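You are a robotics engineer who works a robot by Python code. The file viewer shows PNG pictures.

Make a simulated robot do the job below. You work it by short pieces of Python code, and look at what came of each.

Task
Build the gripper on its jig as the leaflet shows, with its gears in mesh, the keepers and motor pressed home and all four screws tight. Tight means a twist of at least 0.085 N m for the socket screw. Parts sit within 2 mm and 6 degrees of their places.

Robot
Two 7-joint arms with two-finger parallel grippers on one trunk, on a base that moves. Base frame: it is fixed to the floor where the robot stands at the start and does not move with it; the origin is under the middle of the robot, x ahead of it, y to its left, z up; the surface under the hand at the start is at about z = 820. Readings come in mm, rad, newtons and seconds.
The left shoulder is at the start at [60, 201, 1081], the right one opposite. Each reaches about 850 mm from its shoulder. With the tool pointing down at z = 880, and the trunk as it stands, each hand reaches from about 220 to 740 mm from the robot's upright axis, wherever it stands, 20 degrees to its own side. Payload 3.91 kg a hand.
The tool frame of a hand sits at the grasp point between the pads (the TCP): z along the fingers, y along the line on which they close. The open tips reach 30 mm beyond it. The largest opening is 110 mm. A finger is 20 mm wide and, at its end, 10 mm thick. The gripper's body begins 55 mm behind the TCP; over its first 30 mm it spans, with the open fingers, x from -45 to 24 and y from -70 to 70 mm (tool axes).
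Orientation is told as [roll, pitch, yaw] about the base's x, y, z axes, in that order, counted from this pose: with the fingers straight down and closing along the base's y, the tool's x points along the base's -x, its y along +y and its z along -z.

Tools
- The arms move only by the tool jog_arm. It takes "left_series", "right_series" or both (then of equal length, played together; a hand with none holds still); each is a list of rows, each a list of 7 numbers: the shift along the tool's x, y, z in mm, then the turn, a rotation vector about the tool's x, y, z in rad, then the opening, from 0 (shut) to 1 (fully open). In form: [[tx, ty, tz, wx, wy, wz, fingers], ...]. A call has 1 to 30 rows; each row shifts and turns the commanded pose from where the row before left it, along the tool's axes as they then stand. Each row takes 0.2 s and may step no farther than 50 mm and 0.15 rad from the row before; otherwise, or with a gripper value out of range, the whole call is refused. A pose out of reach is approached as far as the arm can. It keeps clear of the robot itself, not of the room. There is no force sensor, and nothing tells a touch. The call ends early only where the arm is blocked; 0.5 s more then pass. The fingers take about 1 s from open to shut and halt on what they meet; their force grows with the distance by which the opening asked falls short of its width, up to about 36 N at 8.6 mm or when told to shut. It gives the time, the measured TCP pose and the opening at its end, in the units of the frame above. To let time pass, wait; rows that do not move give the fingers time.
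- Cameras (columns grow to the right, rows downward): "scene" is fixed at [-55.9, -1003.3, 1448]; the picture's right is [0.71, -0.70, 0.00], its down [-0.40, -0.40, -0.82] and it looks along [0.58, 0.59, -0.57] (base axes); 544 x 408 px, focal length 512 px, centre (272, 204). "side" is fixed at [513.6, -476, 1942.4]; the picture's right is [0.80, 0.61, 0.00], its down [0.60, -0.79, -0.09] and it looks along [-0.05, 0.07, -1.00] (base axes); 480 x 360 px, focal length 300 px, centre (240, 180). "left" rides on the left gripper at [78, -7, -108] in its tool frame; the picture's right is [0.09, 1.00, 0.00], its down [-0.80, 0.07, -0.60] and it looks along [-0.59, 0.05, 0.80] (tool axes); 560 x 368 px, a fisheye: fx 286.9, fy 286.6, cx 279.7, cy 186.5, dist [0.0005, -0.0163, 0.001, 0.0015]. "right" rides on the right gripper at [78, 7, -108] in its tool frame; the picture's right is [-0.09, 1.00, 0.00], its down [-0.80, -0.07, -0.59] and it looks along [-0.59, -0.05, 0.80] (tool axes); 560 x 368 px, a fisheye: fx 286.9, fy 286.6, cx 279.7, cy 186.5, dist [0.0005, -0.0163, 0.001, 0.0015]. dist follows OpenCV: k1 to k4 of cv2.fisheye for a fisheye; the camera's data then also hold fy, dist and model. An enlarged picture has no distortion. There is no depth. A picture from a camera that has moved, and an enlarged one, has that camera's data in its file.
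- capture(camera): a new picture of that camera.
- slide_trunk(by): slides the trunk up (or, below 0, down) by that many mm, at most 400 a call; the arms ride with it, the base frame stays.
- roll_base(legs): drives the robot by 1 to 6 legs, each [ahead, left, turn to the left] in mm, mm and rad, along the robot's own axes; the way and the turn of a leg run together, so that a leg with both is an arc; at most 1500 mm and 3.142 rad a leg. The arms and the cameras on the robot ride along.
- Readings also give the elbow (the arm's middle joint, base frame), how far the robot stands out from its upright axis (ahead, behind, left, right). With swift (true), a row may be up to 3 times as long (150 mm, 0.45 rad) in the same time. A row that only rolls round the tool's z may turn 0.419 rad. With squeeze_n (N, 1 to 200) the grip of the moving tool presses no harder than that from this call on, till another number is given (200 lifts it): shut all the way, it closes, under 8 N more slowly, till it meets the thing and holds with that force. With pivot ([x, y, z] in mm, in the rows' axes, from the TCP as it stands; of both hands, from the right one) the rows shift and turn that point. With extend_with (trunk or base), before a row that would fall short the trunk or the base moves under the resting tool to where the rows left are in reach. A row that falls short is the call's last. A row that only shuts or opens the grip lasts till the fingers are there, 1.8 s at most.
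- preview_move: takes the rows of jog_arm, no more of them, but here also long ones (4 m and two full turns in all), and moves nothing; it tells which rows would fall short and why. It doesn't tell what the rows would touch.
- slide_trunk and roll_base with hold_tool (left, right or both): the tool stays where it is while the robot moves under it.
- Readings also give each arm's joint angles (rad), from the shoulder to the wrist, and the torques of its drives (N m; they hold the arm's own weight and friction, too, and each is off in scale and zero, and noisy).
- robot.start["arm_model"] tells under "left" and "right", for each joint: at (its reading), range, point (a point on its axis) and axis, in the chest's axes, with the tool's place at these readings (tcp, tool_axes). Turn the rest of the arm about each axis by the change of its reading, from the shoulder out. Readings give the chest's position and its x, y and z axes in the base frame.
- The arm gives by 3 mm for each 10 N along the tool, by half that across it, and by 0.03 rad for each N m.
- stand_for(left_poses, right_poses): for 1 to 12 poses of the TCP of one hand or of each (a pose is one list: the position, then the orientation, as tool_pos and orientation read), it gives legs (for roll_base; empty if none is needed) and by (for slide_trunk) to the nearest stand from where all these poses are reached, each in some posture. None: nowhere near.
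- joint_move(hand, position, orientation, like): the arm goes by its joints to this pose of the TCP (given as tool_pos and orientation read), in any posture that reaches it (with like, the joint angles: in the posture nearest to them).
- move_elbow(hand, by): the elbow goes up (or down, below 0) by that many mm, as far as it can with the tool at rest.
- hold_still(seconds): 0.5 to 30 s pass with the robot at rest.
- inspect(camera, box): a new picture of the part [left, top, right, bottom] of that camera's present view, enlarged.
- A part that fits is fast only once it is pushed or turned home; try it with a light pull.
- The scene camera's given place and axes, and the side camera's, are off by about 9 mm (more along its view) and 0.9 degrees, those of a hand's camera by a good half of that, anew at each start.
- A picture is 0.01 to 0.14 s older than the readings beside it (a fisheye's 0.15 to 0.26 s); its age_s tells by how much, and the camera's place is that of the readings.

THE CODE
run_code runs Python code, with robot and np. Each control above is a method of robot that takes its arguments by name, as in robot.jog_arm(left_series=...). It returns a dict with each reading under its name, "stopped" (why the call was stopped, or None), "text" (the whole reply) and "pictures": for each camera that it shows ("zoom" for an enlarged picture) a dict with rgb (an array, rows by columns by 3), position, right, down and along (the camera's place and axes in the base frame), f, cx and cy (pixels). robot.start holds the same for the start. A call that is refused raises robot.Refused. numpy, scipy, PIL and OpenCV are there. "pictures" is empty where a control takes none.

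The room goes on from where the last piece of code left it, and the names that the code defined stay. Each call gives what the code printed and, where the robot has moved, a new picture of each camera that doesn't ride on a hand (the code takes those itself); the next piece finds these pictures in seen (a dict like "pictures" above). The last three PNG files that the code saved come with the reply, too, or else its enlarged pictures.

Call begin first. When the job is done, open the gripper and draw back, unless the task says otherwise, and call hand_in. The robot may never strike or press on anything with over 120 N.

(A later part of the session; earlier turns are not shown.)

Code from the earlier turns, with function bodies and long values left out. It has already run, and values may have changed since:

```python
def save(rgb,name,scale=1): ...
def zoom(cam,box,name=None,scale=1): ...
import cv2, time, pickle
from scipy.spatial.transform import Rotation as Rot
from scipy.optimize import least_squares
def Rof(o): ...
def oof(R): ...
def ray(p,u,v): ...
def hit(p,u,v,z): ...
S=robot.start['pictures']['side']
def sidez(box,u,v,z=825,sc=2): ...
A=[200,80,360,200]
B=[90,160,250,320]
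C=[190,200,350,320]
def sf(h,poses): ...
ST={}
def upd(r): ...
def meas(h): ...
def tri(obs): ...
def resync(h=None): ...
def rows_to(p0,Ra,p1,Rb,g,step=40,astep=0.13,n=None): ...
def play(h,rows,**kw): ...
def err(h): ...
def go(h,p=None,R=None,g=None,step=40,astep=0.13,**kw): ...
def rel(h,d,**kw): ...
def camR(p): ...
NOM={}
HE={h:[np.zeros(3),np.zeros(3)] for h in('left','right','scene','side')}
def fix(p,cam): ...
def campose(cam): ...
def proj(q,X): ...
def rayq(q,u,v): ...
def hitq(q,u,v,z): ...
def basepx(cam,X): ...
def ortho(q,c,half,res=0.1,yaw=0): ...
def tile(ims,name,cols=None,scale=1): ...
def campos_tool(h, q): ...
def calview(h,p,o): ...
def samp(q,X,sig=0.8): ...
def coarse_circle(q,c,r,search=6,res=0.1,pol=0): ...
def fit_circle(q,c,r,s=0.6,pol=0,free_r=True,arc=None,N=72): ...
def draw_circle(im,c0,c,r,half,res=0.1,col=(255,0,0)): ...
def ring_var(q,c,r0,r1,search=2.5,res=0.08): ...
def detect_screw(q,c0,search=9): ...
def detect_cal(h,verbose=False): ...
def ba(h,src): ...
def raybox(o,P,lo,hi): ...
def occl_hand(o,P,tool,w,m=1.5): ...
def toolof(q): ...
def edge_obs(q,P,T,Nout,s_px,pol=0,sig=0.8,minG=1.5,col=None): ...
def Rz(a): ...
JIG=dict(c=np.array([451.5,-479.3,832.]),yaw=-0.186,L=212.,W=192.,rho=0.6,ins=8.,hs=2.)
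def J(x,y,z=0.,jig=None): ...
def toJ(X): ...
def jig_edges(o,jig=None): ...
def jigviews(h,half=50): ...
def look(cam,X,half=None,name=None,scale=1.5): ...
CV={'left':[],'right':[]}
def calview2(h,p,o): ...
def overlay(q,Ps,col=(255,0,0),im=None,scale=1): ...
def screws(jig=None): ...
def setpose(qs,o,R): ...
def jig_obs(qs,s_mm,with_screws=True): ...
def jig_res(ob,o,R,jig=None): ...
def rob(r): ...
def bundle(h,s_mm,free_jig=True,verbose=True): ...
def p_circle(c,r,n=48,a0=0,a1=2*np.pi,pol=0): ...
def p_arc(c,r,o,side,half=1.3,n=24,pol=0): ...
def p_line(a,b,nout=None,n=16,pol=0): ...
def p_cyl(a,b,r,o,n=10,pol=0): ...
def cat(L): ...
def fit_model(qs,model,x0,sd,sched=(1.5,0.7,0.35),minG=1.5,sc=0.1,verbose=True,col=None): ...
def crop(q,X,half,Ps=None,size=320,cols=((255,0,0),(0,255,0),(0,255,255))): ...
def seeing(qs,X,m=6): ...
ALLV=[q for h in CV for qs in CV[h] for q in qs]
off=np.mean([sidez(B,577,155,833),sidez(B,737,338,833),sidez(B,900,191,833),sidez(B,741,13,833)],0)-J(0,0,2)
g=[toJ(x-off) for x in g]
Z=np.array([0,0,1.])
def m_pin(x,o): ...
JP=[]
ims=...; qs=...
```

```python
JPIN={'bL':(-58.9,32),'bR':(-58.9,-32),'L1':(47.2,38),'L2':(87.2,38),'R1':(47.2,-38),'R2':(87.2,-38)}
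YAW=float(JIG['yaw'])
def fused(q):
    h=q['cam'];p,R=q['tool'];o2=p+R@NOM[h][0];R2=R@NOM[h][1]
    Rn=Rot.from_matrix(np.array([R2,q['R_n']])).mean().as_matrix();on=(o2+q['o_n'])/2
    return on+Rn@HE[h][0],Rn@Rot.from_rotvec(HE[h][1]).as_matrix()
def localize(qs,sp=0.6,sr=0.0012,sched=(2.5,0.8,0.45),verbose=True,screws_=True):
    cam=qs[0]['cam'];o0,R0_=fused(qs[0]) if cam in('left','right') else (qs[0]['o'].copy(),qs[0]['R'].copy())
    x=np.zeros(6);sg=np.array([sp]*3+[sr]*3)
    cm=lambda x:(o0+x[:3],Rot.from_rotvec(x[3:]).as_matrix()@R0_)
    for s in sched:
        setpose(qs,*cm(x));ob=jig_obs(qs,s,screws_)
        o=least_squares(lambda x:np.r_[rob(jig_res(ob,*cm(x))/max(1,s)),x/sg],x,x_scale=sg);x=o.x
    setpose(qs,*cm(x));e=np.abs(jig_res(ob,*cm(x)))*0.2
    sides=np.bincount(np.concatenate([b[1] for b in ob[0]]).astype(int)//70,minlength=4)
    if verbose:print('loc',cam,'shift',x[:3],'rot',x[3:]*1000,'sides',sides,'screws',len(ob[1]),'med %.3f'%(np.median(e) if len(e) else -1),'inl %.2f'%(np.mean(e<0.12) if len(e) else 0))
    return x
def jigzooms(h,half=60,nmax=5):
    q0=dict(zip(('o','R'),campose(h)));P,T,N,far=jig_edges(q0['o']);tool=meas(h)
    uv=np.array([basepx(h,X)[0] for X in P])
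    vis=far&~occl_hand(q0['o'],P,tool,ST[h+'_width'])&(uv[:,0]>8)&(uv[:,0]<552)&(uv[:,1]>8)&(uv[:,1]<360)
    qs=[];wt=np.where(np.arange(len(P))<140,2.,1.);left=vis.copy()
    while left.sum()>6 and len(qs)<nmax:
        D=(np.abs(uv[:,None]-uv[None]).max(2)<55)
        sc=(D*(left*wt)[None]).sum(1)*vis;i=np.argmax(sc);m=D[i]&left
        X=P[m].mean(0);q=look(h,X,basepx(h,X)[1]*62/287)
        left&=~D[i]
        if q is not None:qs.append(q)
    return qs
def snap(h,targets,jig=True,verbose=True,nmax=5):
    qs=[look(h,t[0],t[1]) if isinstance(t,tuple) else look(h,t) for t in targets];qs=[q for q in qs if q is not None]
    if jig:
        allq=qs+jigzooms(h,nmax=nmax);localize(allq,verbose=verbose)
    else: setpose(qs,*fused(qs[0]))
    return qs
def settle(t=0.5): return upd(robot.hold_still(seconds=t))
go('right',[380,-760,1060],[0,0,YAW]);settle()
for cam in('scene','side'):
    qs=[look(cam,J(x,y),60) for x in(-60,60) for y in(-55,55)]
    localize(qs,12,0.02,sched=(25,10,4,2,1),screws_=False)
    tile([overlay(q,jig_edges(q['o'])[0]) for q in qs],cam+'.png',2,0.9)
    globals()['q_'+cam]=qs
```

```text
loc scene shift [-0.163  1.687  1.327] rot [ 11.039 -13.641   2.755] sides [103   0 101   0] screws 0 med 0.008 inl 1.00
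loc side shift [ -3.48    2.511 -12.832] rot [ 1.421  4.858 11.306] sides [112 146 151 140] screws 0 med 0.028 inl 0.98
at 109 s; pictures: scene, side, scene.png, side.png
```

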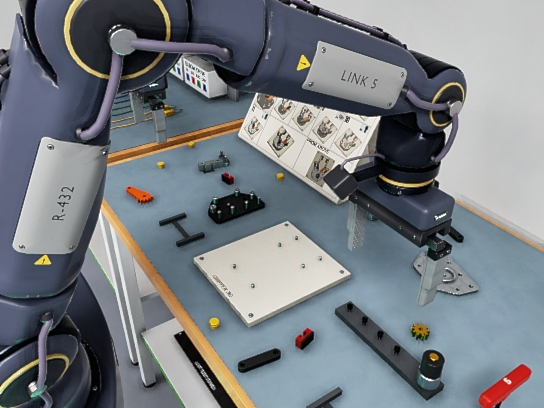

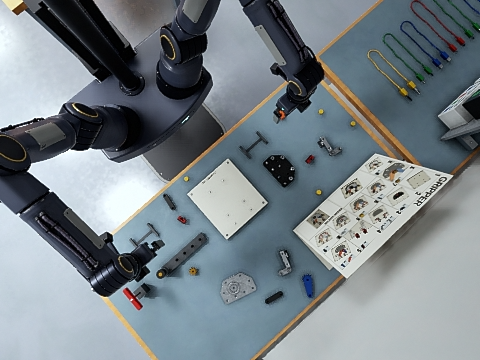

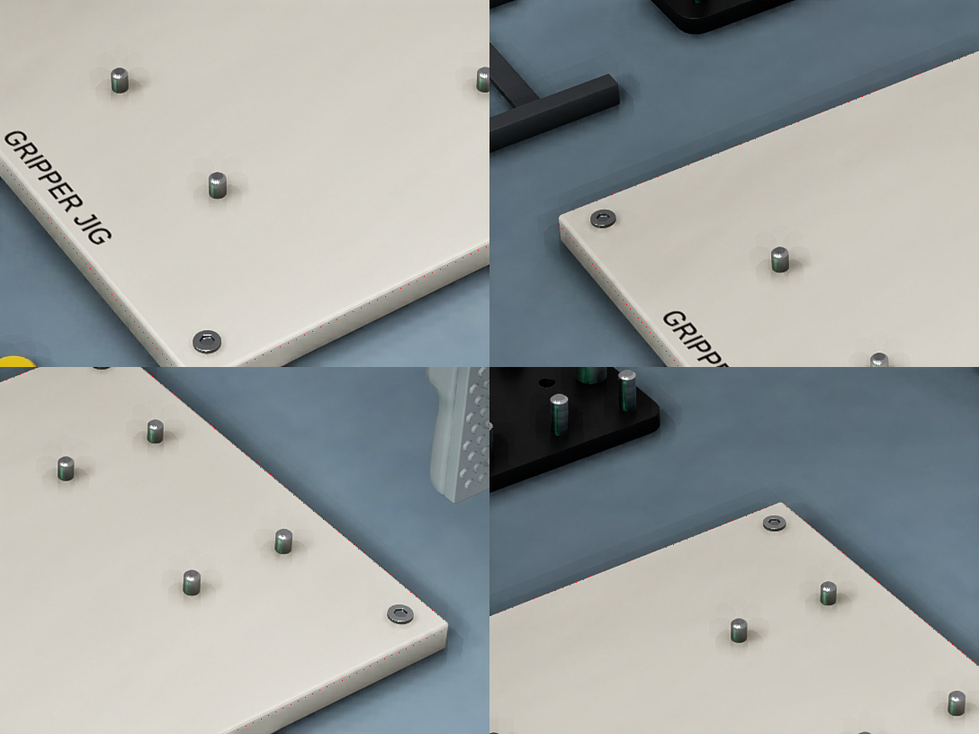

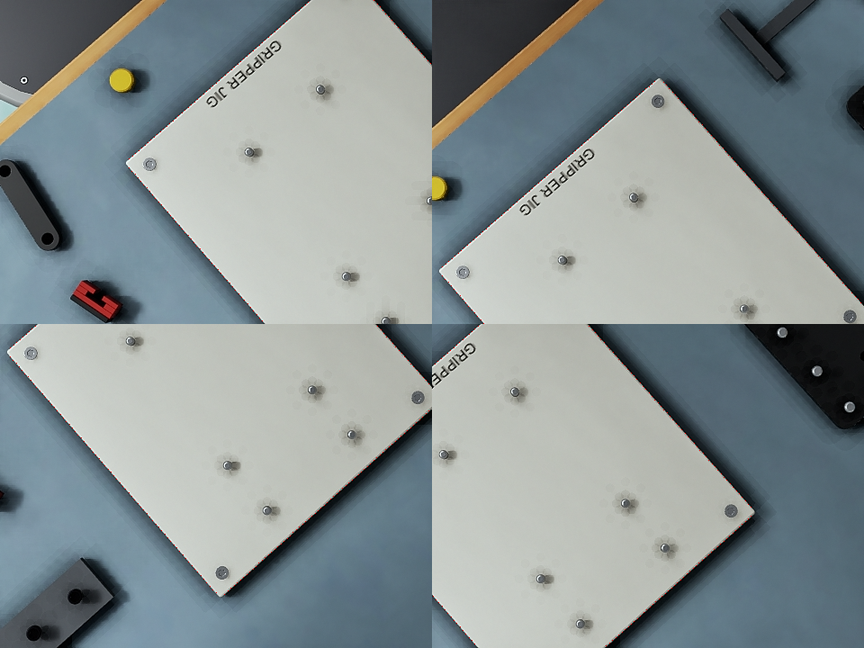

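```python
def m_jigall(o):
    P,T,N,far=jig_edges(o);L=[(P[far],T[far],N[far],np.full(far.sum(),-1))]
    for p in JPIN.values():
        c=J(*p);L+=[p_cyl(c+2*Z,c+6.5*Z,3,o,6,pol=1),p_arc(c,3,o,'near',1.2,8,pol=1)]
    for c in screws(): L+=[p_arc(c,4.5,o,'far',1.5,12,pol=1),p_arc(c-2*Z,4.5,o,'near',1.5,12,pol=1)]
    return cat(L)
def fit_cam(qs,model,sp,sr,sched,o0=None,R0_=None):
    if o0 is None:o0,R0_=qs[0]['o_n'].copy(),qs[0]['R_n'].copy()
    x=np.r_[qs[0]['o']-o0,Rot.from_matrix(qs[0]['R']@R0_.T).as_rotvec()];sg=np.array([sp]*3+[sr]*3)
    cm=lambda x:(o0+x[:3],Rot.from_rotvec(x[3:]).as_matrix()@R0_)
    for s in sched:
        setpose(qs,*cm(x));P,T,N,pol=model(qs[0]['o']);obs=[]
        for q in qs:
            idx,f,n,g=edge_obs(q,P,T,N,max(2,s*q['f']/np.median((P-q['o'])@q['R'][:,2])),pol=pol,minG=4);obs.append((q,P[idx],f,n))
        def res(x,raw=False):
            o,R=cm(x);out=[]
            for q,P_,f,n in obs:
                cc=(P_-o)@R;uv=q['f']*cc[:,:2]/cc[:,2:]+[q['cx'],q['cy']];out.append(((uv-f)*n).sum(1)*cc[:,2]/q['f'])
            out=np.concatenate(out)
            return out if raw else np.r_[rob(out/max(0.2,s/3)),x/sg]
        o=least_squares(res,x,x_scale=sg);x=o.x
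    setpose(qs,*cm(x));e=res(x,True);print('cam',x[:3],x[3:]*1000,'n',len(e),'med',np.median(np.abs(e)).round(3),'sd',np.sqrt(np.diag(np.linalg.inv(o.jac.T@o.jac)))[:3])
def store_fixed(cam,q): HE[cam]=[q['R_n'].T@(q['o']-q['o_n']),Rot.from_matrix(q['R_n'].T@q['R']).as_rotvec()]
fit_cam(q_scene,m_jigall,9,0.015,(4,2,1,0.7));store_fixed('scene',q_scene[0]);store_fixed('side',q_side[0])
q=q_scene;tile([crop([x for x in seeing(q,J(*p),7)][0],J(*p,4),8,m_jigall(q[0]['o'])[0],200) for p in JPIN.values()],'a.png',6)
# rough places again, with the calibrated overhead camera
def sidez(box,u,v,z=825,sc=2):
    w=box[2]-box[0]; h=box[3]-box[1];k=min(480/w,360/h)*sc
    q=fix(S,'side');return hitq(q,(box[0]+box[2])/2+(u-240*sc)/k,(box[1]+box[3])/2+(v-180*sc)/k,z)
RP={}
for n,b,u,v,z in [('or_piv',A,488,206,829),('or_tip',A,533,133,829),('k1',A,726,189,833),('k2',A,918,262,833),('k3',A,712,673,833),('k4',B,554,85,833),
 ('jA_h1',A,740,355,835),('jA_h2',A,776,409,835),('jA_p1',A,800,438,842),('jA_p2',A,843,409,842),('padA',A,658,476,837),('b_h1',A,459,486,827),('b_h2',A,529,564,827),
 ('I1',A,325,390,825),('l1a',B,457,160,829),('l1b',B,492,217,829),('padB',B,533,268,837),('I2',B,366,348,825),('s1',B,614,357,845),('s2',B,581,387,845),('s3',B,546,418,845),('s4',B,511,449,845),('motor',B,436,515,875),('pinion',B,584,500,829),('key',B,310,625,935),
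 ('cover',B,766,575,825),('jB_h1',C,555,323,835),('jB_h2',C,583,386,835),('jB_p1',C,597,423,842),('jB_p2',C,547,445,842),('bl_piv',C,705,479,829),('bl_tip',C,720,573,829),('l2a',C,464,610,829),('l2b',C,545,563,829),('leafc',C,620,183,822)]:
    RP[n]=sidez(b,u,v,z);print(n,RP[n].round(1),toJ(RP[n]).round(0))
```

```text
cam [-5.223 -1.607  3.672] [ 11.514 -15.177   1.997] n 515 med 0.079 sd [0.315 0.343 0.468]
or_piv [ 415.9 -105.9  829. ] [-102.  360.   -2.]
or_tip [409.7 -51.2 829. ] [-118.  413.   -2.]
k1 [526.7  -7.4 833. ] [-11. 477.   2.]
k2 [648.4  28.5 833. ] [102. 534.   2.]
k3 [ 700.  -255.3  833. ] [204. 265.   2.]
k4 [ 288.6 -514.6  833. ] [-153.  -65.    2.]
jA_h1 [596.1 -87.4 835. ] [ 71. 411.   4.]
jA_h2 [ 633.7 -100.9  835. ] [111. 404.   4.]
jA_p1 [ 655.1 -108.7  842. ] [133. 400.  11.]
jA_p2 [665.2 -78.1 842. ] [138. 432.  11.]
padA [ 601.2 -179.5  837. ] [ 93. 321.   6.]
b_h1 [ 508.9 -257.4  827. ] [ 17. 228.  -4.]
b_h2 [ 572.3 -269.4  827. ] [ 81. 227.  -4.]
I1 [ 406.6 -260.3  825. ] [-84. 206.  -6.]
l1a [ 264.  -611.1  829. ] [-160. -164.   -2.]
l1b [ 315.7 -629.4  829. ] [-106. -173.   -2.]
padB [ 368.8 -639.7  837. ] [ -52. -174.    6.]
I2 [ 301.2 -774.4  825. ] [ -94. -318.   -6.]
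s1 [ 464.5 -653.3  845. ] [  45. -170.   14.]
s2 [ 458.5 -687.6  845. ] [  45. -204.   14.]
s3 [ 451.9 -723.4  845. ] [  45. -241.   14.]
s4 [ 445.2 -759.1  845. ] [  45. -277.   14.]
motor [ 433.  -824.7  875. ] [  45. -344.   44.]
pinion [ 515.2 -758.4  829. ] [ 114. -264.   -2.]
key [ 415.1 -919.5  935. ] [  44. -440.  104.]
cover [ 665.8 -715.7  825. ] [ 254. -194.   -6.]
jB_h1 [ 729.5 -512.5  835. ] [280.  17.   4.]
jB_h2 [ 764.9 -531.6  835. ] [318.   5.   4.]
jB_p1 [ 782.7 -543.2  842. ] [338.  -4.  11.]
jB_p2 [ 767.1 -571.4  842. ] [327. -34.  11.]
bl_piv [ 856.2 -530.4  829. ] [408.  22.  -2.]
bl_tip [ 895.7 -568.4  829. ] [453.  -8.  -2.]
l2a [ 789.2 -678.6  829. ] [ 369. -136.   -2.]
l2b [ 810.6 -627.7  829. ] [380. -82.  -2.]
leafc [ 712.6 -422.2  822. ] [247. 103.  -9.]
at 109 s; pictures: a.png
```

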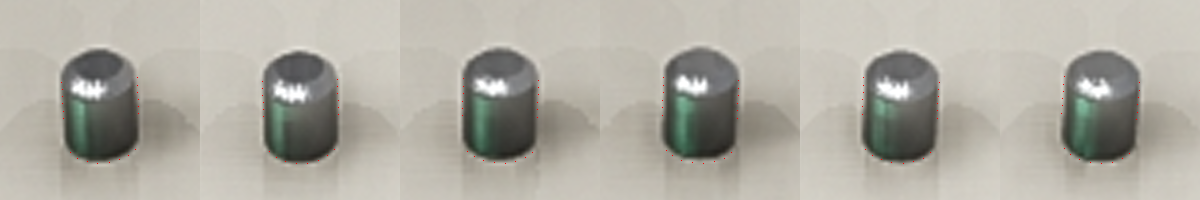

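```python
def gj(h,x,y,z,yaw=None,pitch=0.,roll=0.,**kw):
    R=None if yaw is None else [roll,pitch,YAW+yaw]
    return go(h,J(x,y,z),R,**kw)
def orthoJ(q,x,y,z,half,res=0.1,grid=10,gain=1):
    im,f=ortho(q,J(x,y,z),half,res,YAW);im=np.clip(255*(im/255.)**(1/gain),0,255).astype(np.uint8).copy();n=im.shape[0]
    if grid:
        for a in np.arange(np.ceil((x-half)/grid)*grid,x+half,grid):
            r=int(round((n-1)/2-(a-x)/res));cv2.line(im,(0,r),(8,r),(255,255,0),1);cv2.putText(im,'%d'%a,(10,r+4),0,0.4,(255,255,0),1)
            for b in np.arange(np.ceil((y-half)/grid)*grid,y+half,grid):
                c=int(round((n-1)/2-(b-y)/res));cv2.drawMarker(im,(c,r),(255,255,0),0,5,1)
        for b in np.arange(np.ceil((y-half)/grid)*grid,y+half,grid):
            c=int(round((n-1)/2-(b-y)/res));cv2.putText(im,'%d'%b,(c-12,14),0,0.4,(255,255,0),1)
    return im
VB=[]
T=[(J(49,215,0),70),J(15,215,0),J(49,215,0),J(85,215,0)]
for pose in [(60,215,120,0,0.3),(10,215,80,0,0),(49,230,90,-1.3,0.1),(49,200,90,1.0,0.1)]:
    gj('left',*pose);settle();VB.append(snap('left',T,nmax=3))
save(orthoJ(VB[0][0],49,215,-4,70,0.14,gain=1.8),'a.png')
tile([np.clip(255*(v[0]['rgb']/255.)**(1/1.6),0,255) for v in VB],'b.png',2)
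```

```text
loc left shift [ 0.658 -0.127 -0.757] rot [-0.24  -0.116  0.498] sides [45 70  0 92] screws 1 med 0.027 inl 0.94
loc left shift [ 0.16   0.065 -0.017] rot [-0.104 -0.421  0.169] sides [38  0  0 20] screws 0 med 0.015 inl 1.00
loc left shift [0. 0. 0.] rot [0. 0. 0.] sides [0 0 0 0] screws 0 med -1.000 inl 0.00
loc left shift [ 0.407 -0.368  0.192] rot [-0.401 -0.333  0.129] sides [26  0  0  0] screws 1 med 0.015 inl 0.96
at 120 s; pictures: scene, side, a.png, b.png
```

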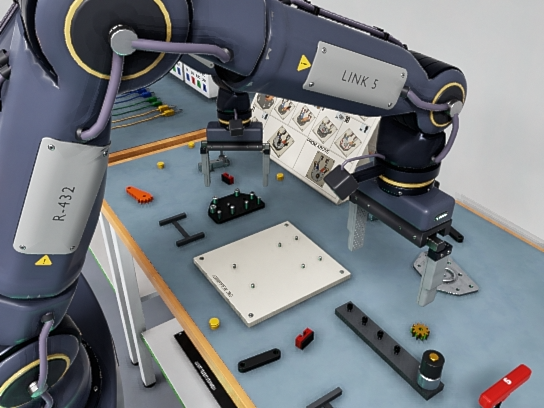

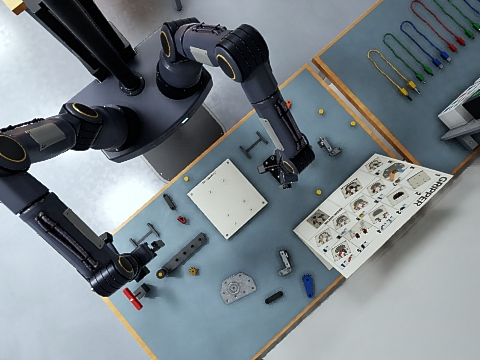

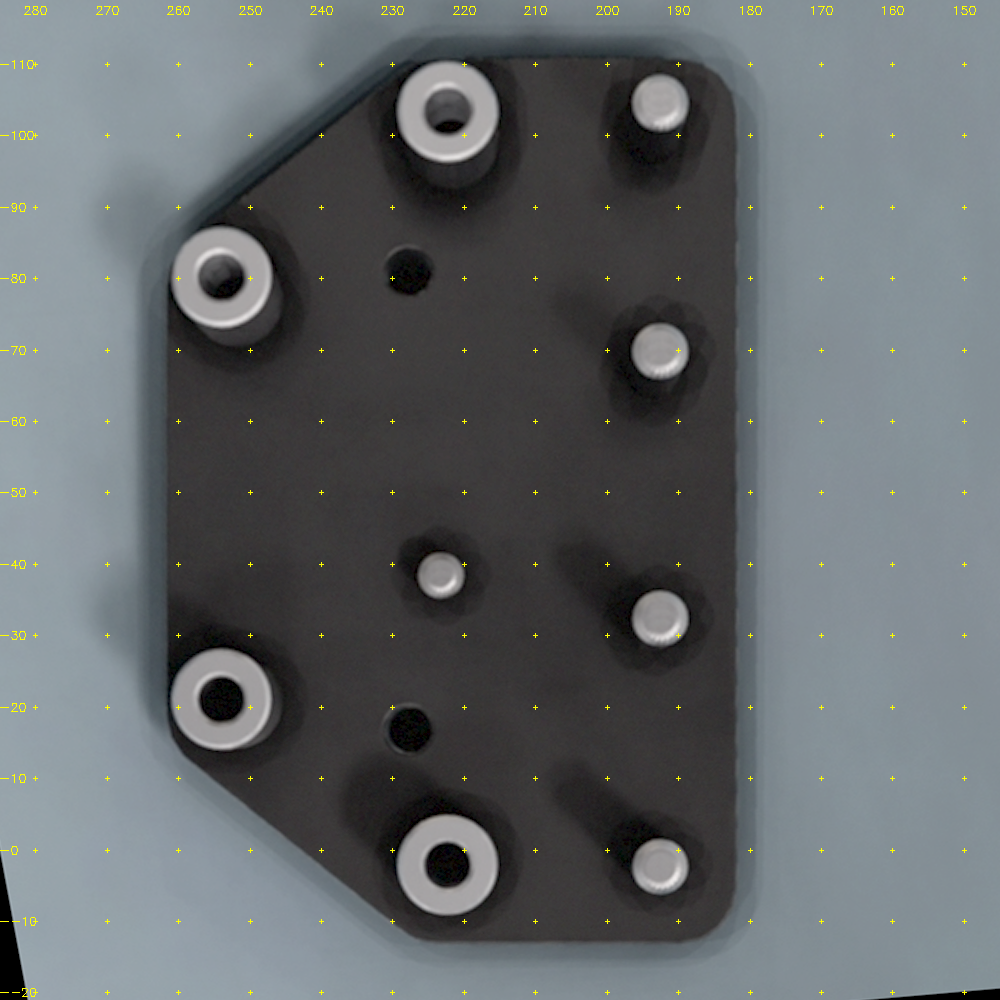

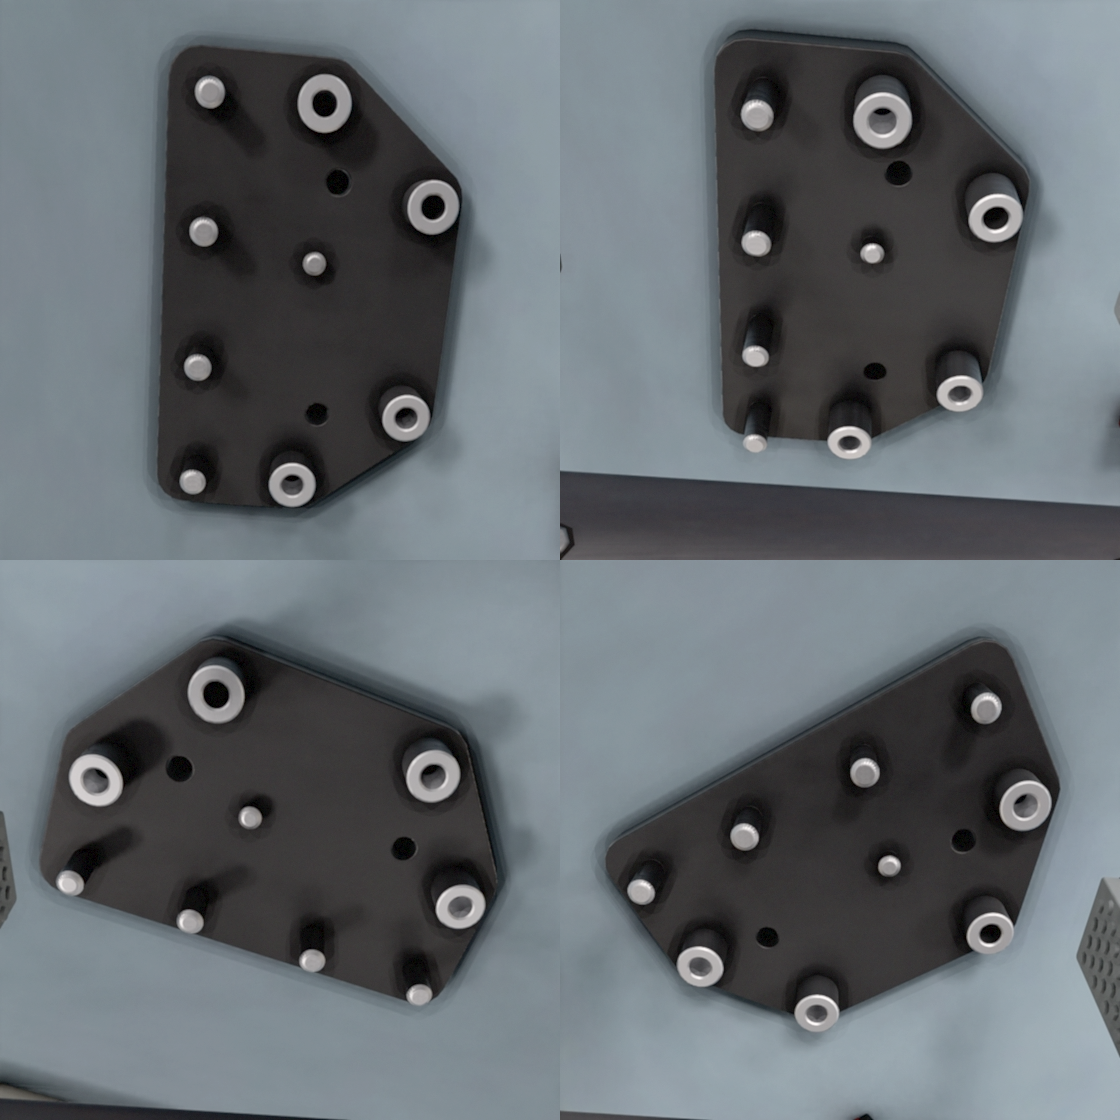

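```python
def fit_multi(groups,model,x0,sd,camsd,sched=(1.5,0.7,0.35),minG=1.5,sc=0.1,verbose=True,col=None):
    """as fit_model, but each group of pictures (one hand pose) may shift by camsd"""
    x0=np.array(x0,float);n=len(x0);G=len(groups);camsd=np.broadcast_to(camsd,(G,))
    sd=np.r_[sd,np.repeat(camsd,3)];X0=np.r_[x0,np.zeros(3*G)];x=X0.copy();o0=[g[0]['o'].copy() for g in groups]
    for s in sched:
        obs=[]
        for gi,g in enumerate(groups):
            oo=o0[gi]+x[n+3*gi:n+3*gi+3];setpose(g,oo,g[0]['R']);P,T,N,pol=model(x[:n],oo)[:4];ob=[]
            for q in g:
                dep=np.median((P-q['o'])@q['R'][:,2])
                idx,f,nn,_=edge_obs(q,P,T,N,max(1.75,s*q['f']/dep),pol=pol,minG=minG,col=col)
                if len(idx):ob.append((q,idx,f,nn))
            obs.append(ob)
        def res(x,raw=False):
            out=[]
            for gi,ob in enumerate(obs):
                if not ob: out.append(np.zeros(0));continue
                oo=o0[gi]+x[n+3*gi:n+3*gi+3];C_=(model(x[:n],oo)[0]-oo)@ob[0][0]['R'];e=[]
                for q,idx,f,nn in ob:
                    cc=C_[idx];uv=q['f']*cc[:,:2]/cc[:,2:]+[q['cx'],q['cy']];e.append(((uv-f)*nn).sum(1)*cc[:,2]/q['f'])
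                out.append(np.concatenate(e))
            if raw:return out
            return np.r_[rob(np.concatenate(out)/max(sc,s/4))*0.5,(x-X0)/sd]
        o=least_squares(res,x,x_scale=np.minimum(sd,1),max_nfev=20);x=o.x
    for gi,g in enumerate(groups): setpose(g,o0[gi]+x[n+3*gi:n+3*gi+3],g[0]['R'])
    e=res(x,True);sdx=np.sqrt(np.diag(np.linalg.pinv(o.jac.T@o.jac)))
    if verbose:print('fit',x[:n],'\n sd',sdx[:n],'\n cams',x[n:].round(2).tolist(),'n,inl:',[(len(a),round(float(np.mean(np.abs(a)<0.12)),2) if len(a) else 0) for a in e])
    return x[:n]
def frame(x,y,z,yaw,rx=0,ry=0):
    R=Rz(YAW)@Rot.from_rotvec([rx,ry,0]).as_matrix()@Rz(yaw);return J(x,y,z),R
def place(fn,t,R,o):
    """fn(o_local) gives primitives in the part's own frame"""
    P,T,N,pol=fn(R.T@(o-t));return P@R.T+t,T@R.T,N@R.T,pol
def p_poly(pts,z,o=None,trim=0.1,n=12,pol=0,only=None,closed=True):
    """counter-clockwise outline; only='far' keeps the edges that face away from the camera"""
    L=[];pts=np.array(pts,float)
    for i in range(len(pts) if closed else len(pts)-1):
        a=np.r_[pts[i],z];b=np.r_[pts[(i+1)%len(pts)],z];l=p_line(a+trim*(b-a),b-trim*(b-a),None,n,pol)
        if only and ((l[2][0]@(a-o)>0)!=(only=='far')): l=(l[0]+[0,0,1e4],)+l[1:]
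        L.append(l)
    return cat(L)
def base_prims(s,o):
    rh,px,py1,py2,ph,pr,qx,qy,qh,ax,ay,bx,by,hh,ro,ri,xf,xb,yw,qr=s
    L=[p_circle([0,y,0],rh,32,pol=1) for y in(32,-32)]
    L+=[p_arc([px,y,ph],pr,o,'near',1.6,16,pol=-1) for y in(py1,-py1,py2,-py2)]+[p_arc([px,y,ph],pr,o,'far',1.2,12,pol=-1) for y in(py1,-py1,py2,-py2)]
    L+=[p_circle([qx,qy,qh],qr,24,pol=-1)]
    for x,y in[(ax,ay),(ax,-ay),(bx,by),(bx,-by)]: L+=[p_circle([x,y,hh],ro,32,pol=-1),p_circle([x,y,hh],ri,24,pol=1)]
    for a,b in[((xf,-52),(xf,52)),((38,yw),(6,yw)),((xb,26),(xb,-26)),((6,-yw),(38,-yw))]: L.append(p_poly([a,b],0,o,0,14,1,'far',False))
    return cat(L)
def m_base_all(x,o): return place(lambda ol:base_prims(x[4:],ol),*frame(*x[:4]),o)
x0=[49,227.8,-4,-np.pi/2, 3.4,35,17.4,50,16,3.6,4.4,-10.5,5,5.5,50,-24.8,28,13,6.5,3,45.8,-33.7,62,3]
sd=[2,2,2,.05]+[.5,2,2,2,4,.5,2,2,3,2,2,2,2,4,.5,.5,1,1,1,.5]
grp=[v[1:] for v in VB]
t0=time.time()
xb=fit_multi(grp,m_base_all,x0,sd,[0.2,0.3,0.5,0.4],sched=(2,1.2,0.7,0.35),minG=1);print(time.time()-t0)
tile([crop(v[0],J(49,220,0),68,m_base_all(xb,v[0]['o'])[0],600) for v in VB],'a.png',2)
```

```text
fit [ 48.697 227.951  -3.464  -1.571   3.342  34.053  17.514  50.037  15.611   3.515   4.765 -10.823   4.533   6.037  50.044 -24.     28.045  12.473   6.517
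   3.182  45.838 -33.853  61.828   3.003] 
 sd [0.151 0.149 0.206 0.    0.015 0.033 0.019 0.04  0.05  0.009 0.033 0.032 0.098 0.027 0.038 0.034 0.027 0.052 0.012 0.014 0.048 0.108 0.06  0.018] 
 cams [-0.14, 0.1, 0.22, -0.06, -0.1, -0.03, 0.82, -0.49, -0.98, 0.14, 0.09, -0.23] n,inl: [(642, 0.84), (513, 0.84), (566, 0.78), (554, 0.84)]
16.85122561454773
at 120 s; pictures: a.png
```

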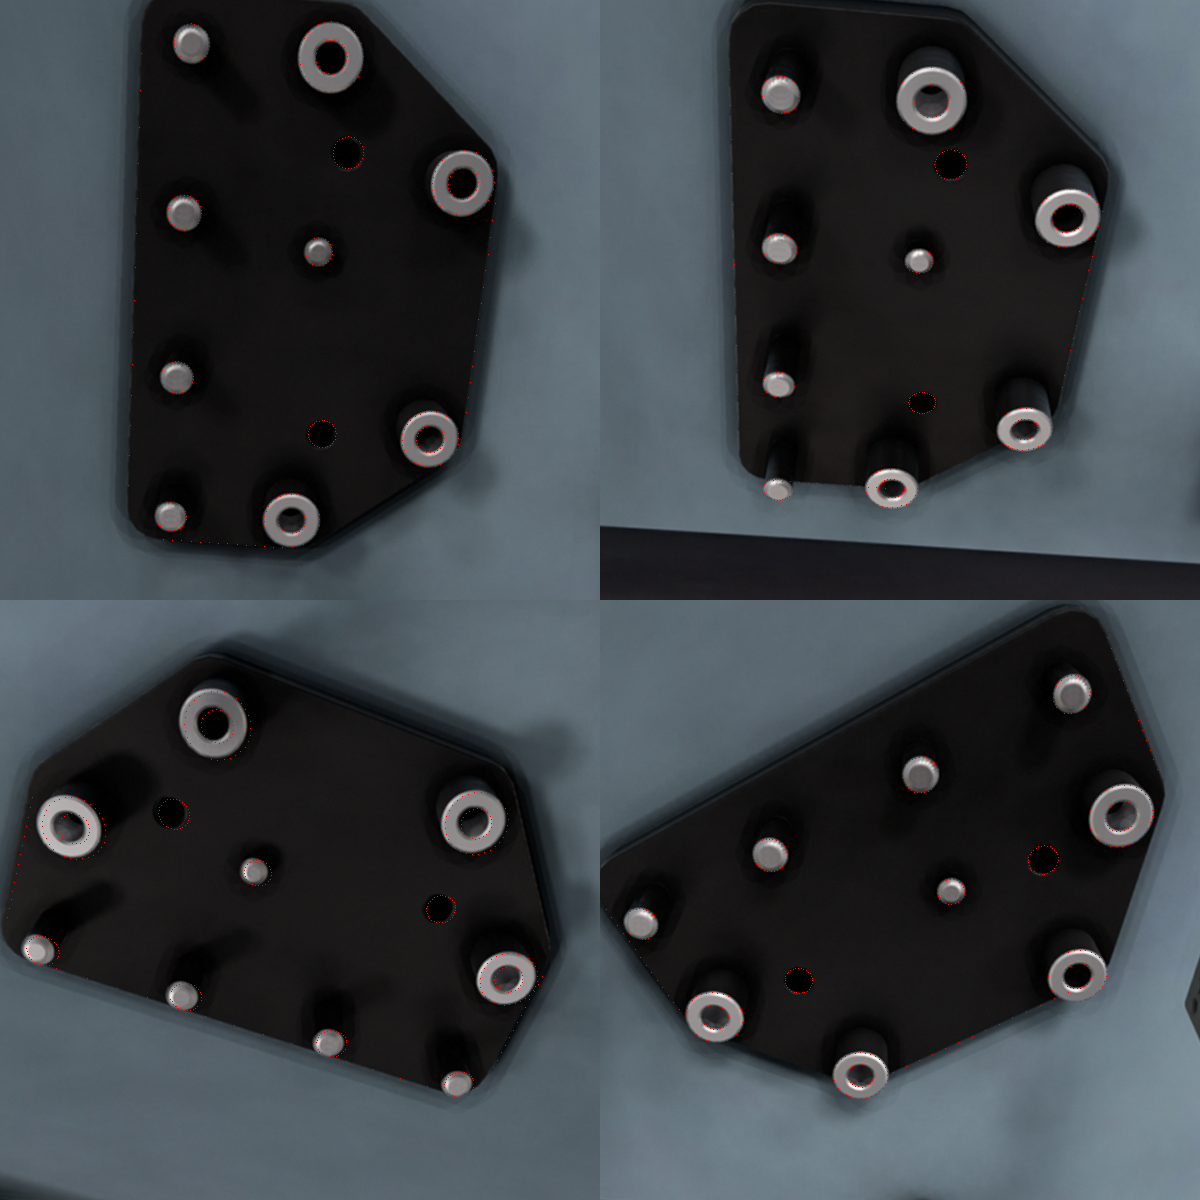

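```python
BASE_S=xb[4:].copy();PART={'base':xb[:4].copy()}
VJ=[]
T=[J(105,412,0),J(93,321,0)]
for pose in [(70,350,90,0,0.0),(100,390,90,-1.2,0.0),(90,380,90,1.2,0.1)]:
    gj('left',*pose);settle();VJ.append(snap('left',T,nmax=2))
VO=[]
for pose in [(-60,380,90,0,0.25),(-110,380,70,0,0.0),(-110,380,80,-1.3,0)]:
    gj('left',*pose);settle();VO.append(snap('left',[(J(-108,382,-2),42)],nmax=2))
tile([v[0]['rgb'] for v in VJ]+[v[1]['rgb'] for v in VJ],'a.png',3,0.85)
save(orthoJ(VO[0][0],-108,382,-2,48,0.12),'b.png')
```

```text
loc left shift [ 0.738 -0.136  0.456] rot [-0.437 -0.748  0.485] sides [32  0  0  0] screws 0 med 0.016 inl 1.00
loc left shift [0. 0. 0.] rot [0. 0. 0.] sides [0 0 0 0] screws 0 med -1.000 inl 0.00
loc left shift [0. 0. 0.] rot [0. 0. 0.] sides [0 0 0 0] screws 0 med -1.000 inl 0.00
loc left shift [0. 0. 0.] rot [0. 0. 0.] sides [0 0 0 0] screws 0 med -1.000 inl 0.00
loc left shift [0. 0. 0.] rot [0. 0. 0.] sides [0 0 0 0] screws 0 med -1.000 inl 0.00
loc left shift [0. 0. 0.] rot [0. 0. 0.] sides [0 0 0 0] screws 0 med -1.000 inl 0.00
at 138 s; pictures: scene, side, a.png, b.png
```

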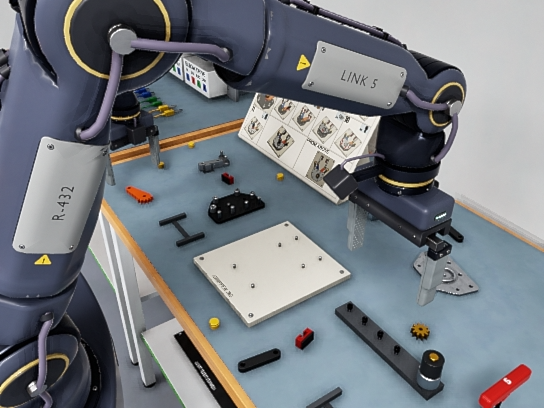

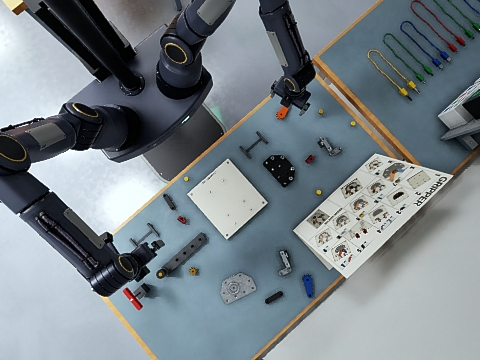

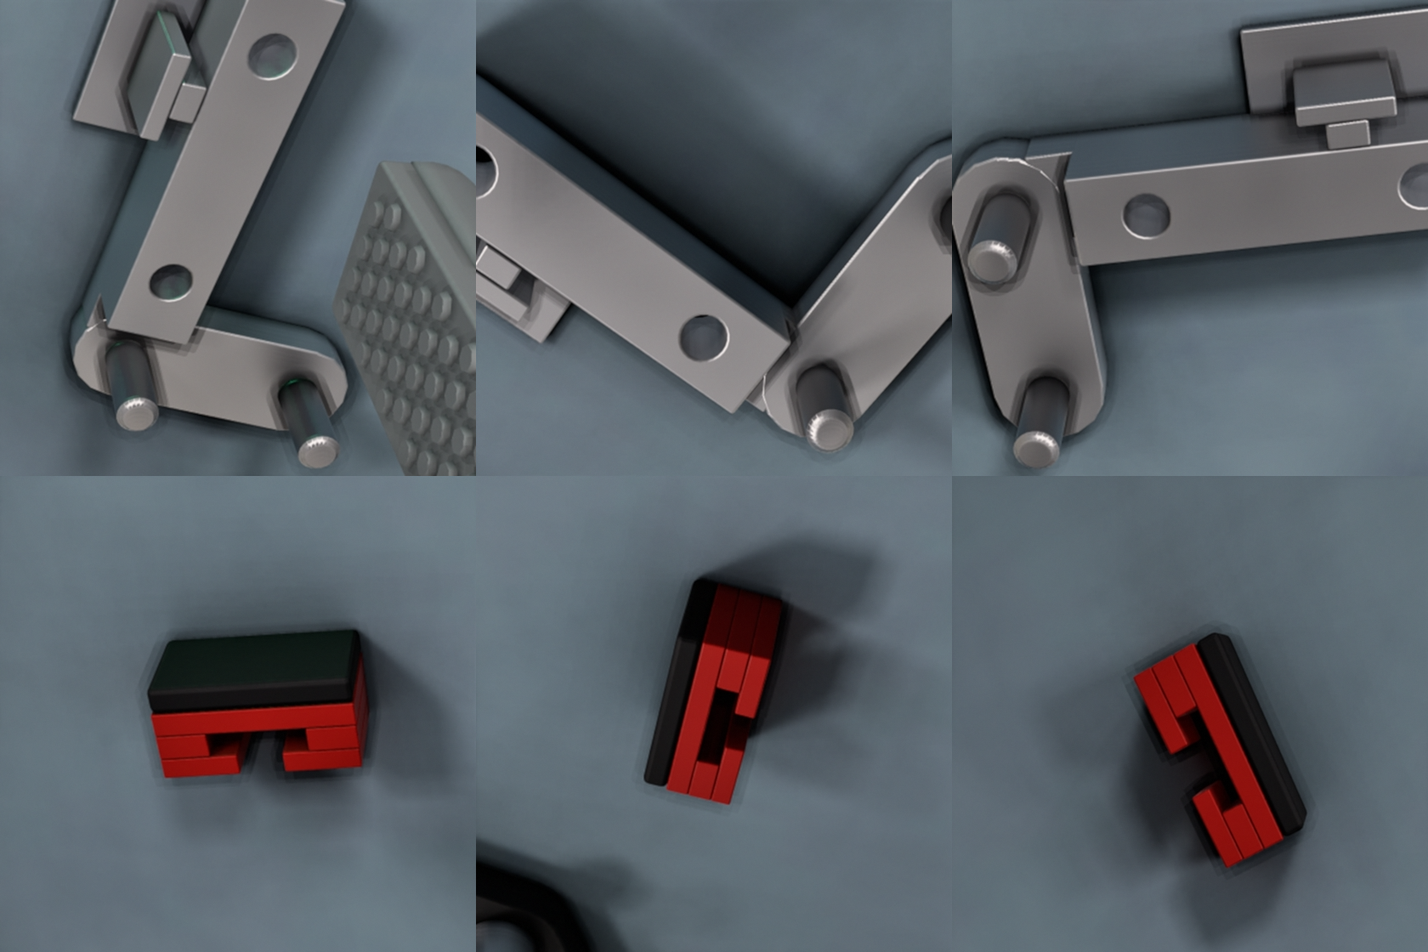

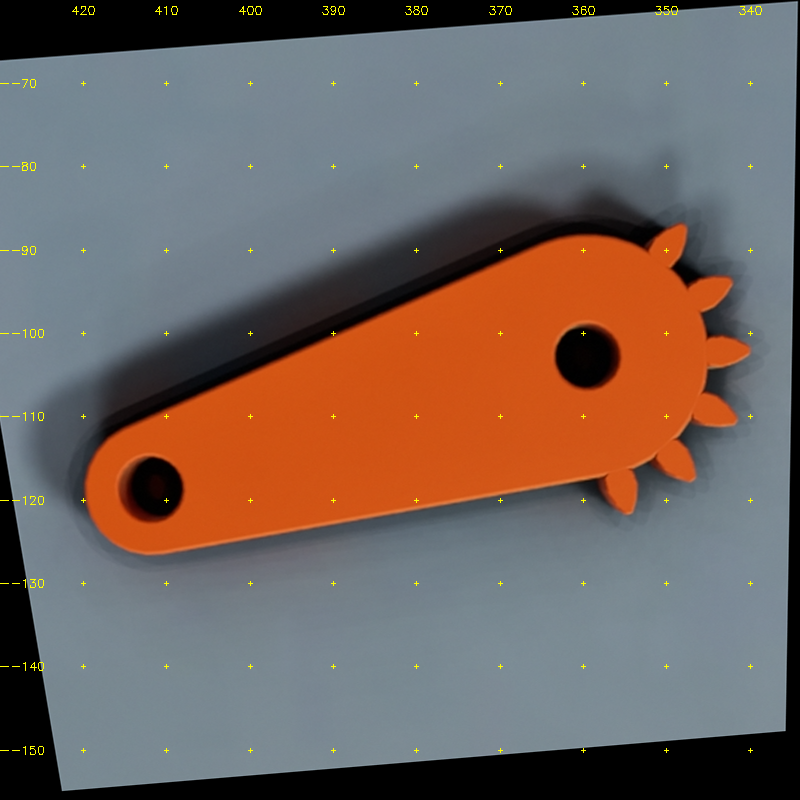

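```python
def trix(*a):
    X,e=tri([(q['o'],rayq(q,u,v)) for q,u,v in a]);return toJ(X).round(2),e
k=1/0.85
def px(i,u,v): return ((u-476*(i%3))*k,(v-476*(i//3))*k)
Q=[v[0] for v in VJ]+[v[1] for v in VJ]
def T3(*a): return trix(*[(Q[i],*px(i,u,v)) for i,u,v in a])
print('h2',T3((0,171,283),(1,704,337),(2,1147,216)))
print('p1',T3((0,137,414),(1,828,431),(2,993,262)))
print('p2',T3((0,319,452),(2,1036,451)))
print('rail corner',T3((0,140,135),(2,1296,101)))
print('shelf corner',T3((0,74,120),(2,1241,30)))
print('pad corner',T3((3,164,777),(4,731,803),(5,1134,678)),T3((3,164,777),(4,731,803),(5,1230,867)))
print('pad corner',T3((3,361,767),(5,1134,678)),T3((3,361,767),(5,1230,867)))
save(np.zeros((8,8,3)),'a.png')
```

```text
h2 (array([109.52, 403.73,   7.46]), [0.17, 0.35, 0.49])
p1 (array([131.15, 401.33,  14.2 ]), [0.15, 0.25, 0.37])
p2 (array([136.52, 433.2 ,  14.4 ]), [0.17, 0.17])
rail corner (array([ 83.93, 393.46,   7.48]), [0.6, 0.6])
shelf corner (array([ 89.72, 386.19,  -7.46]), [0.41, 0.41])
pad corner (array([100.7 , 310.42,   6.83]), [0.2, 0.46, 0.61]) (array([ 92.22, 327.05,  30.31]), [12.92, 5.54, 10.12])
pad corner (array([101.95, 324.71,  -2.67]), [14.68, 14.68]) (array([ 94.93, 339.75,   9.83]), [0.3, 0.3])
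at 138 s; pictures: a.png
```

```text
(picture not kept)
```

```python
tile([orthoJ(VJ[2][0],78,401,7.5,16,0.05,5),orthoJ(VJ[0][0],78,401,7.5,16,0.05,5),orthoJ(VJ[2][1],93,323,7,20,0.0625,5,1.5),orthoJ(VJ[0][1],93,323,7,20,0.0625,5,1.5)],'a.png',2)
```

```text
at 138 s; pictures: a.png
```

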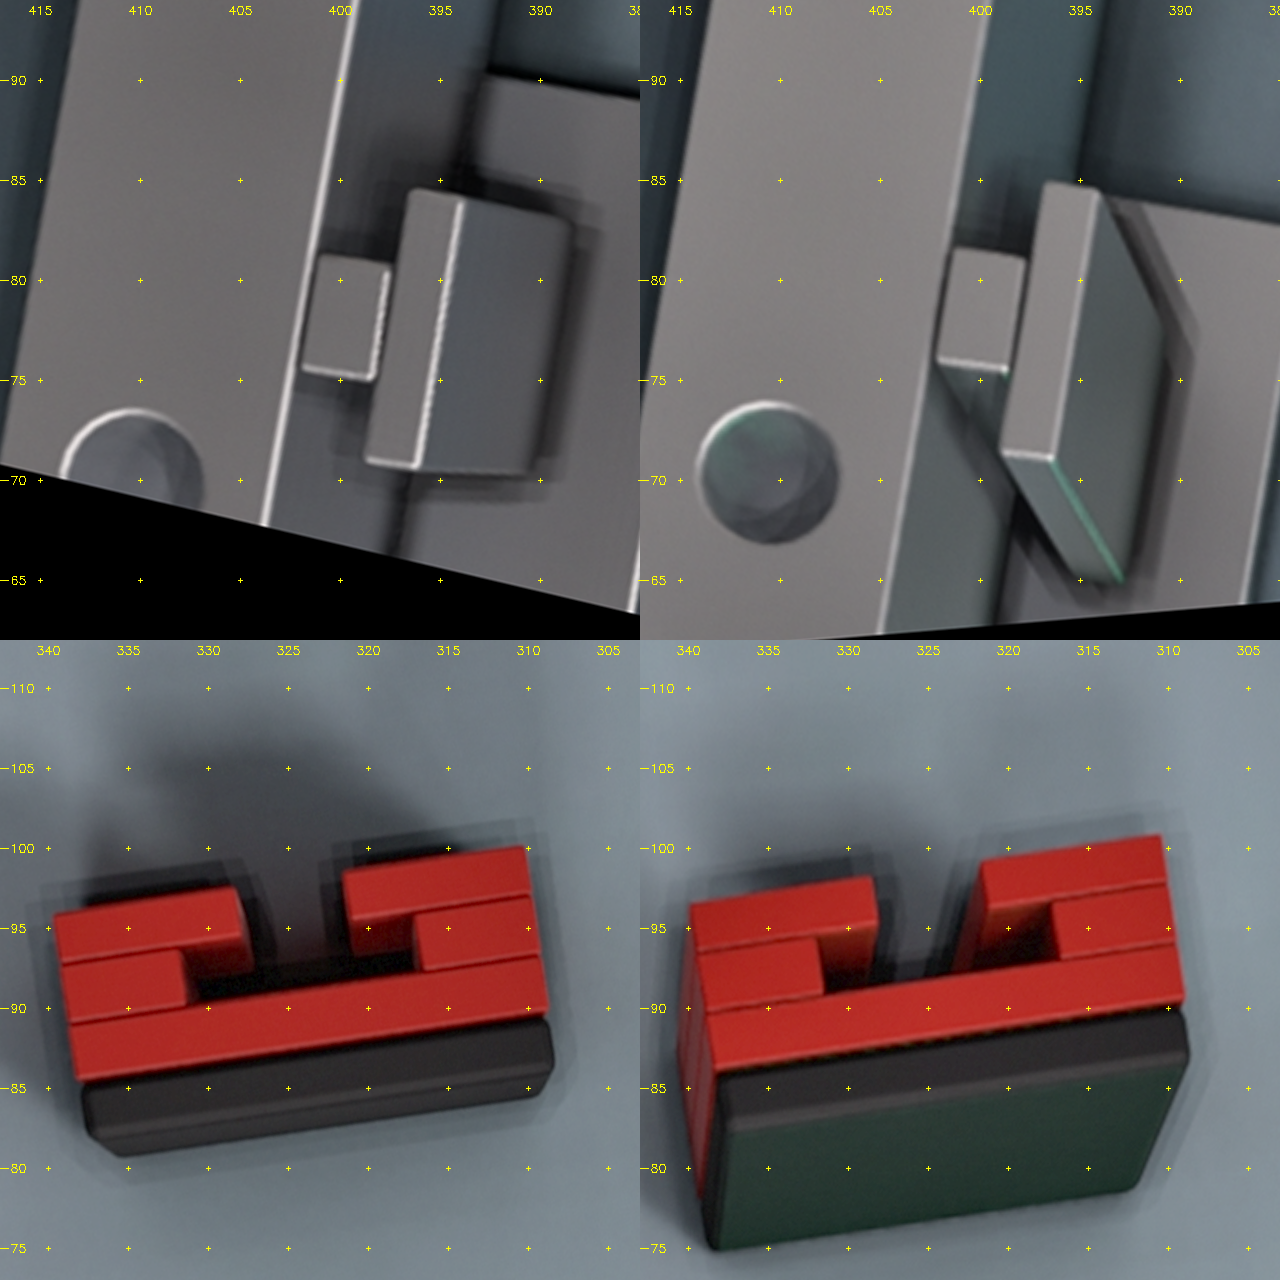

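```python
def rect(x0,x1,y0,y1):
    x0,x1=sorted([x0,x1]);y0,y1=sorted([y0,y1]);return [(x0,y0),(x1,y0),(x1,y1),(x0,y1)]
def jaw_prims(s,o,sg):
    rh,hw,xa,xb,px,py,ph,pr,rx,rl,ry0,ry1,zl=s
    L=[p_circle([x,0,0],rh,32) for x in(0,40)]
    L+=[p_poly(rect(xa,xb,-hw,hw),0,o,0.06,24,-1)]
    L+=[p_circle([px,y,ph],pr,24) for y in(0,-py*sg)]
    L+=[p_poly(rect(rx-rl,rx+rl,sg*ry0,sg*ry1),0,o,0.15,10,-1)]
    L+=[p_poly(rect(px-8,px+8,-3*sg,-29*sg),zl,o,0.2,14,-1,'far')]
    return cat(L)
def m_jaw_all(x,o): return place(lambda ol:jaw_prims(x[4:],ol,1),*frame(*x[:4]),o)
x0=[109.7,403.8,7.5,np.radians(170.3), 3.5,7.5,-13,48,-22,32.5,6.8,2.4,30,7,11.2,14.2,-10]
xj=fit_multi([[v[0]] for v in VJ],m_jaw_all,x0,[2,2,2,.05]+[.5,1,3,3,2,1,2,1,2,.5,1,1,3],0.4,sched=(2,1.2,0.7,0.35))
def pad_prims(s,o):
    # origin: middle of the slot's head; +y toward the rubber face
    hl,sl,sn,y0,y1,y2,y3=s
    pts=[(-hl,y0),(-sn,y0),(-sn,y1),(-sl,y1),(-sl,y2),(sl,y2),(sl,y1),(sn,y1),(sn,y0),(hl,y0),(hl,y3),(-hl,y3)]
    return p_poly(pts,0,o,0.15,10,-1)
def m_pad_all(x,o): return place(lambda ol:pad_prims(np.r_[x[4:8],-x[8],x[8],x[9]],ol),*frame(*x[:4]),o)
xp=fit_multi([[v[1]] for v in VJ],m_pad_all,[93.9,324.4,7,np.radians(98.3), 15,7.4,3.4,-4.9,1.85,5.4],[2,2,2,.05,.5,.5,.5,.5,.5,.5],0.4,sched=(1.2,0.7,0.35),col=(1,-0.5,-0.5))
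tile([crop(v[0],J(100,408,7),45,m_jaw_all(xj,v[0]['o'])[0],450) for v in VJ]+[crop(v[1],J(93,324,7),20,m_pad_all(xp,v[1]['o'])[0],450,((0,255,0),)) for v in VJ],'a.png',3)
```

```text
fit [109.669 403.653   6.877   2.971   3.434   6.907 -10.905  48.164 -21.55   32.722   8.289   3.38   29.995   6.971  11.203  13.903  -6.64 ] 
 sd [0.241 0.237 0.346 0.001 0.02  0.024 0.051 2.995 0.087 0.127 0.166 0.04  0.051 0.035 0.058 0.054 0.161] 
 cams [-0.26, -0.24, 0.07, -0.19, 0.29, 0.15, 0.46, -0.05, -0.19] n,inl: [(247, 0.75), (169, 0.69), (229, 0.75)]
fit [ 93.403 324.328   7.332   1.716  14.893   7.398   3.391  -5.068   1.879   5.468] 
 sd [0.28  0.279 0.625 0.002 0.054 0.036 0.03  0.039 0.024 0.047] 
 cams [-0.12, -0.1, -0.06, -0.3, 0.05, 0.07, 0.45, 0.05, -0.03] n,inl: [(120, 1.0), (120, 1.0), (120, 1.0)]
at 138 s; pictures: a.png
```

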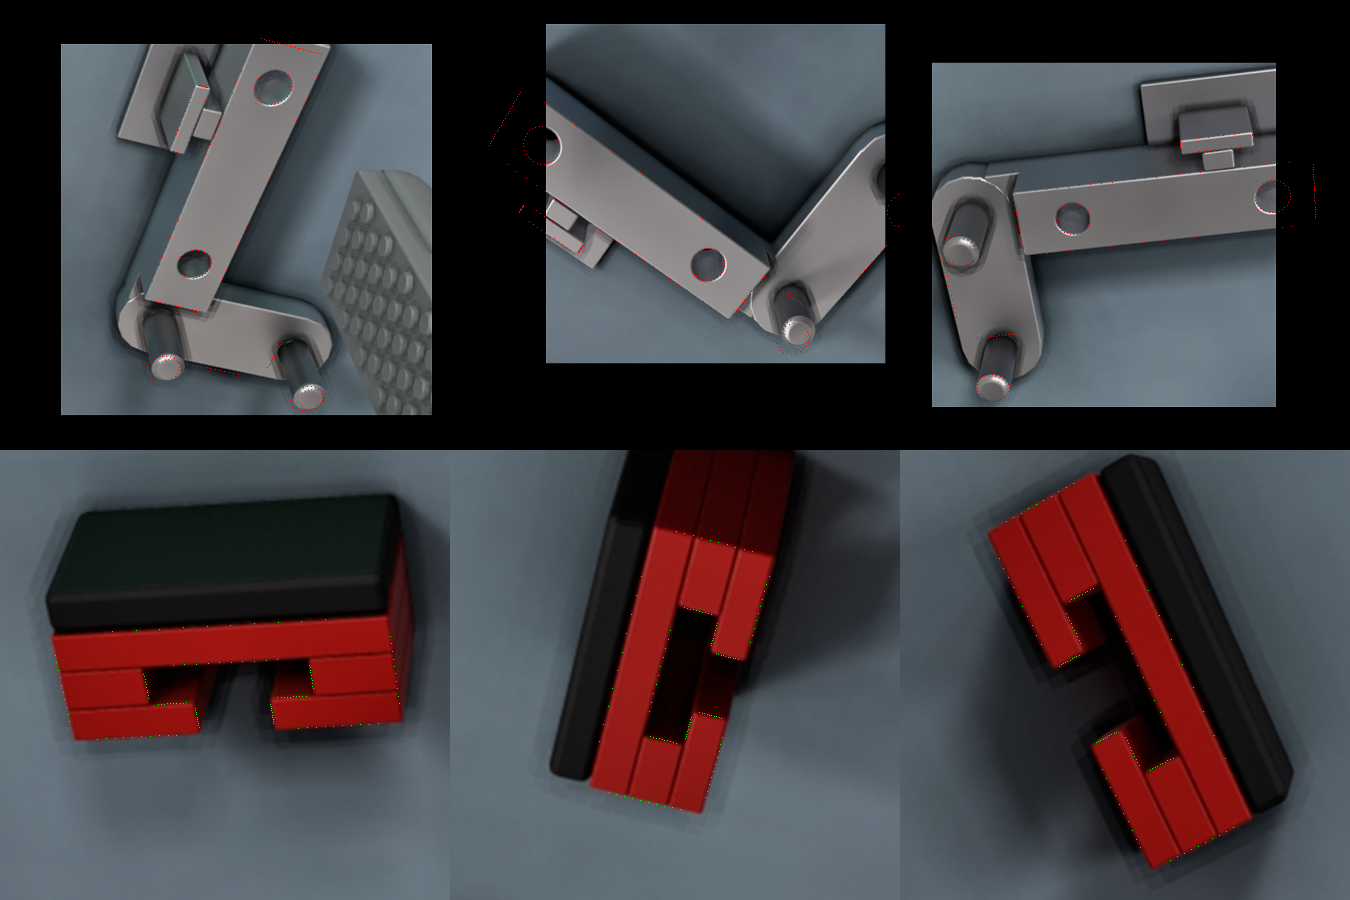

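```python
PART['jawA']=xj[:4].copy();PART['padA']=xp[:4].copy()
PAD_S=[14.92,7.4,3.4,-5.07,-1.88,1.88,5.47]
def m_foot(x,o): return cat([p_line(J(-110,-90,x[0]),J(-110,90,x[0]),Rz(YAW)@[-1,0,0],40,-1),p_line(J(-100,-100,x[0]),J(100,-100,x[0]),Rz(YAW)@[0,-1,0],40,-1)])
xf=fit_model(q_scene,m_foot,[-11],[3],sched=(2,1,.5))
q1=look('scene',J(49,200,0),60);q2=look('scene',J(100,400,0),50)
t,R=frame(*PART['base'])
def edge_pts(z): return np.vstack([p_line(t+R@[45.9,-52,0]+z*Z,t+R@[45.9,52,0]+z*Z,n=30)[0],p_line(t+R@[5,-62,0]+z*Z,t+R@[38,-62,0]+z*Z,n=10)[0]])
im1=crop(q1,J(49,205,0),70,[m_base_all(xb,q1['o'])[0],edge_pts(-8)],700)
t,R=frame(*PART['jawA'])
im2=crop(q2,J(100,400,0),50,[m_jaw_all(xj,q2['o'])[0],place(lambda ol:p_poly(rect(-11,48,-7,7),-18),t,R,q2['o'])[0]],700)
tile([im1,im2],'a.png')
```

```text
fit [-10.881] sd [0.033] | n,inl: [(37, 0.97), (15, 1.0), (13, 1.0)]
at 138 s; pictures: a.png
```

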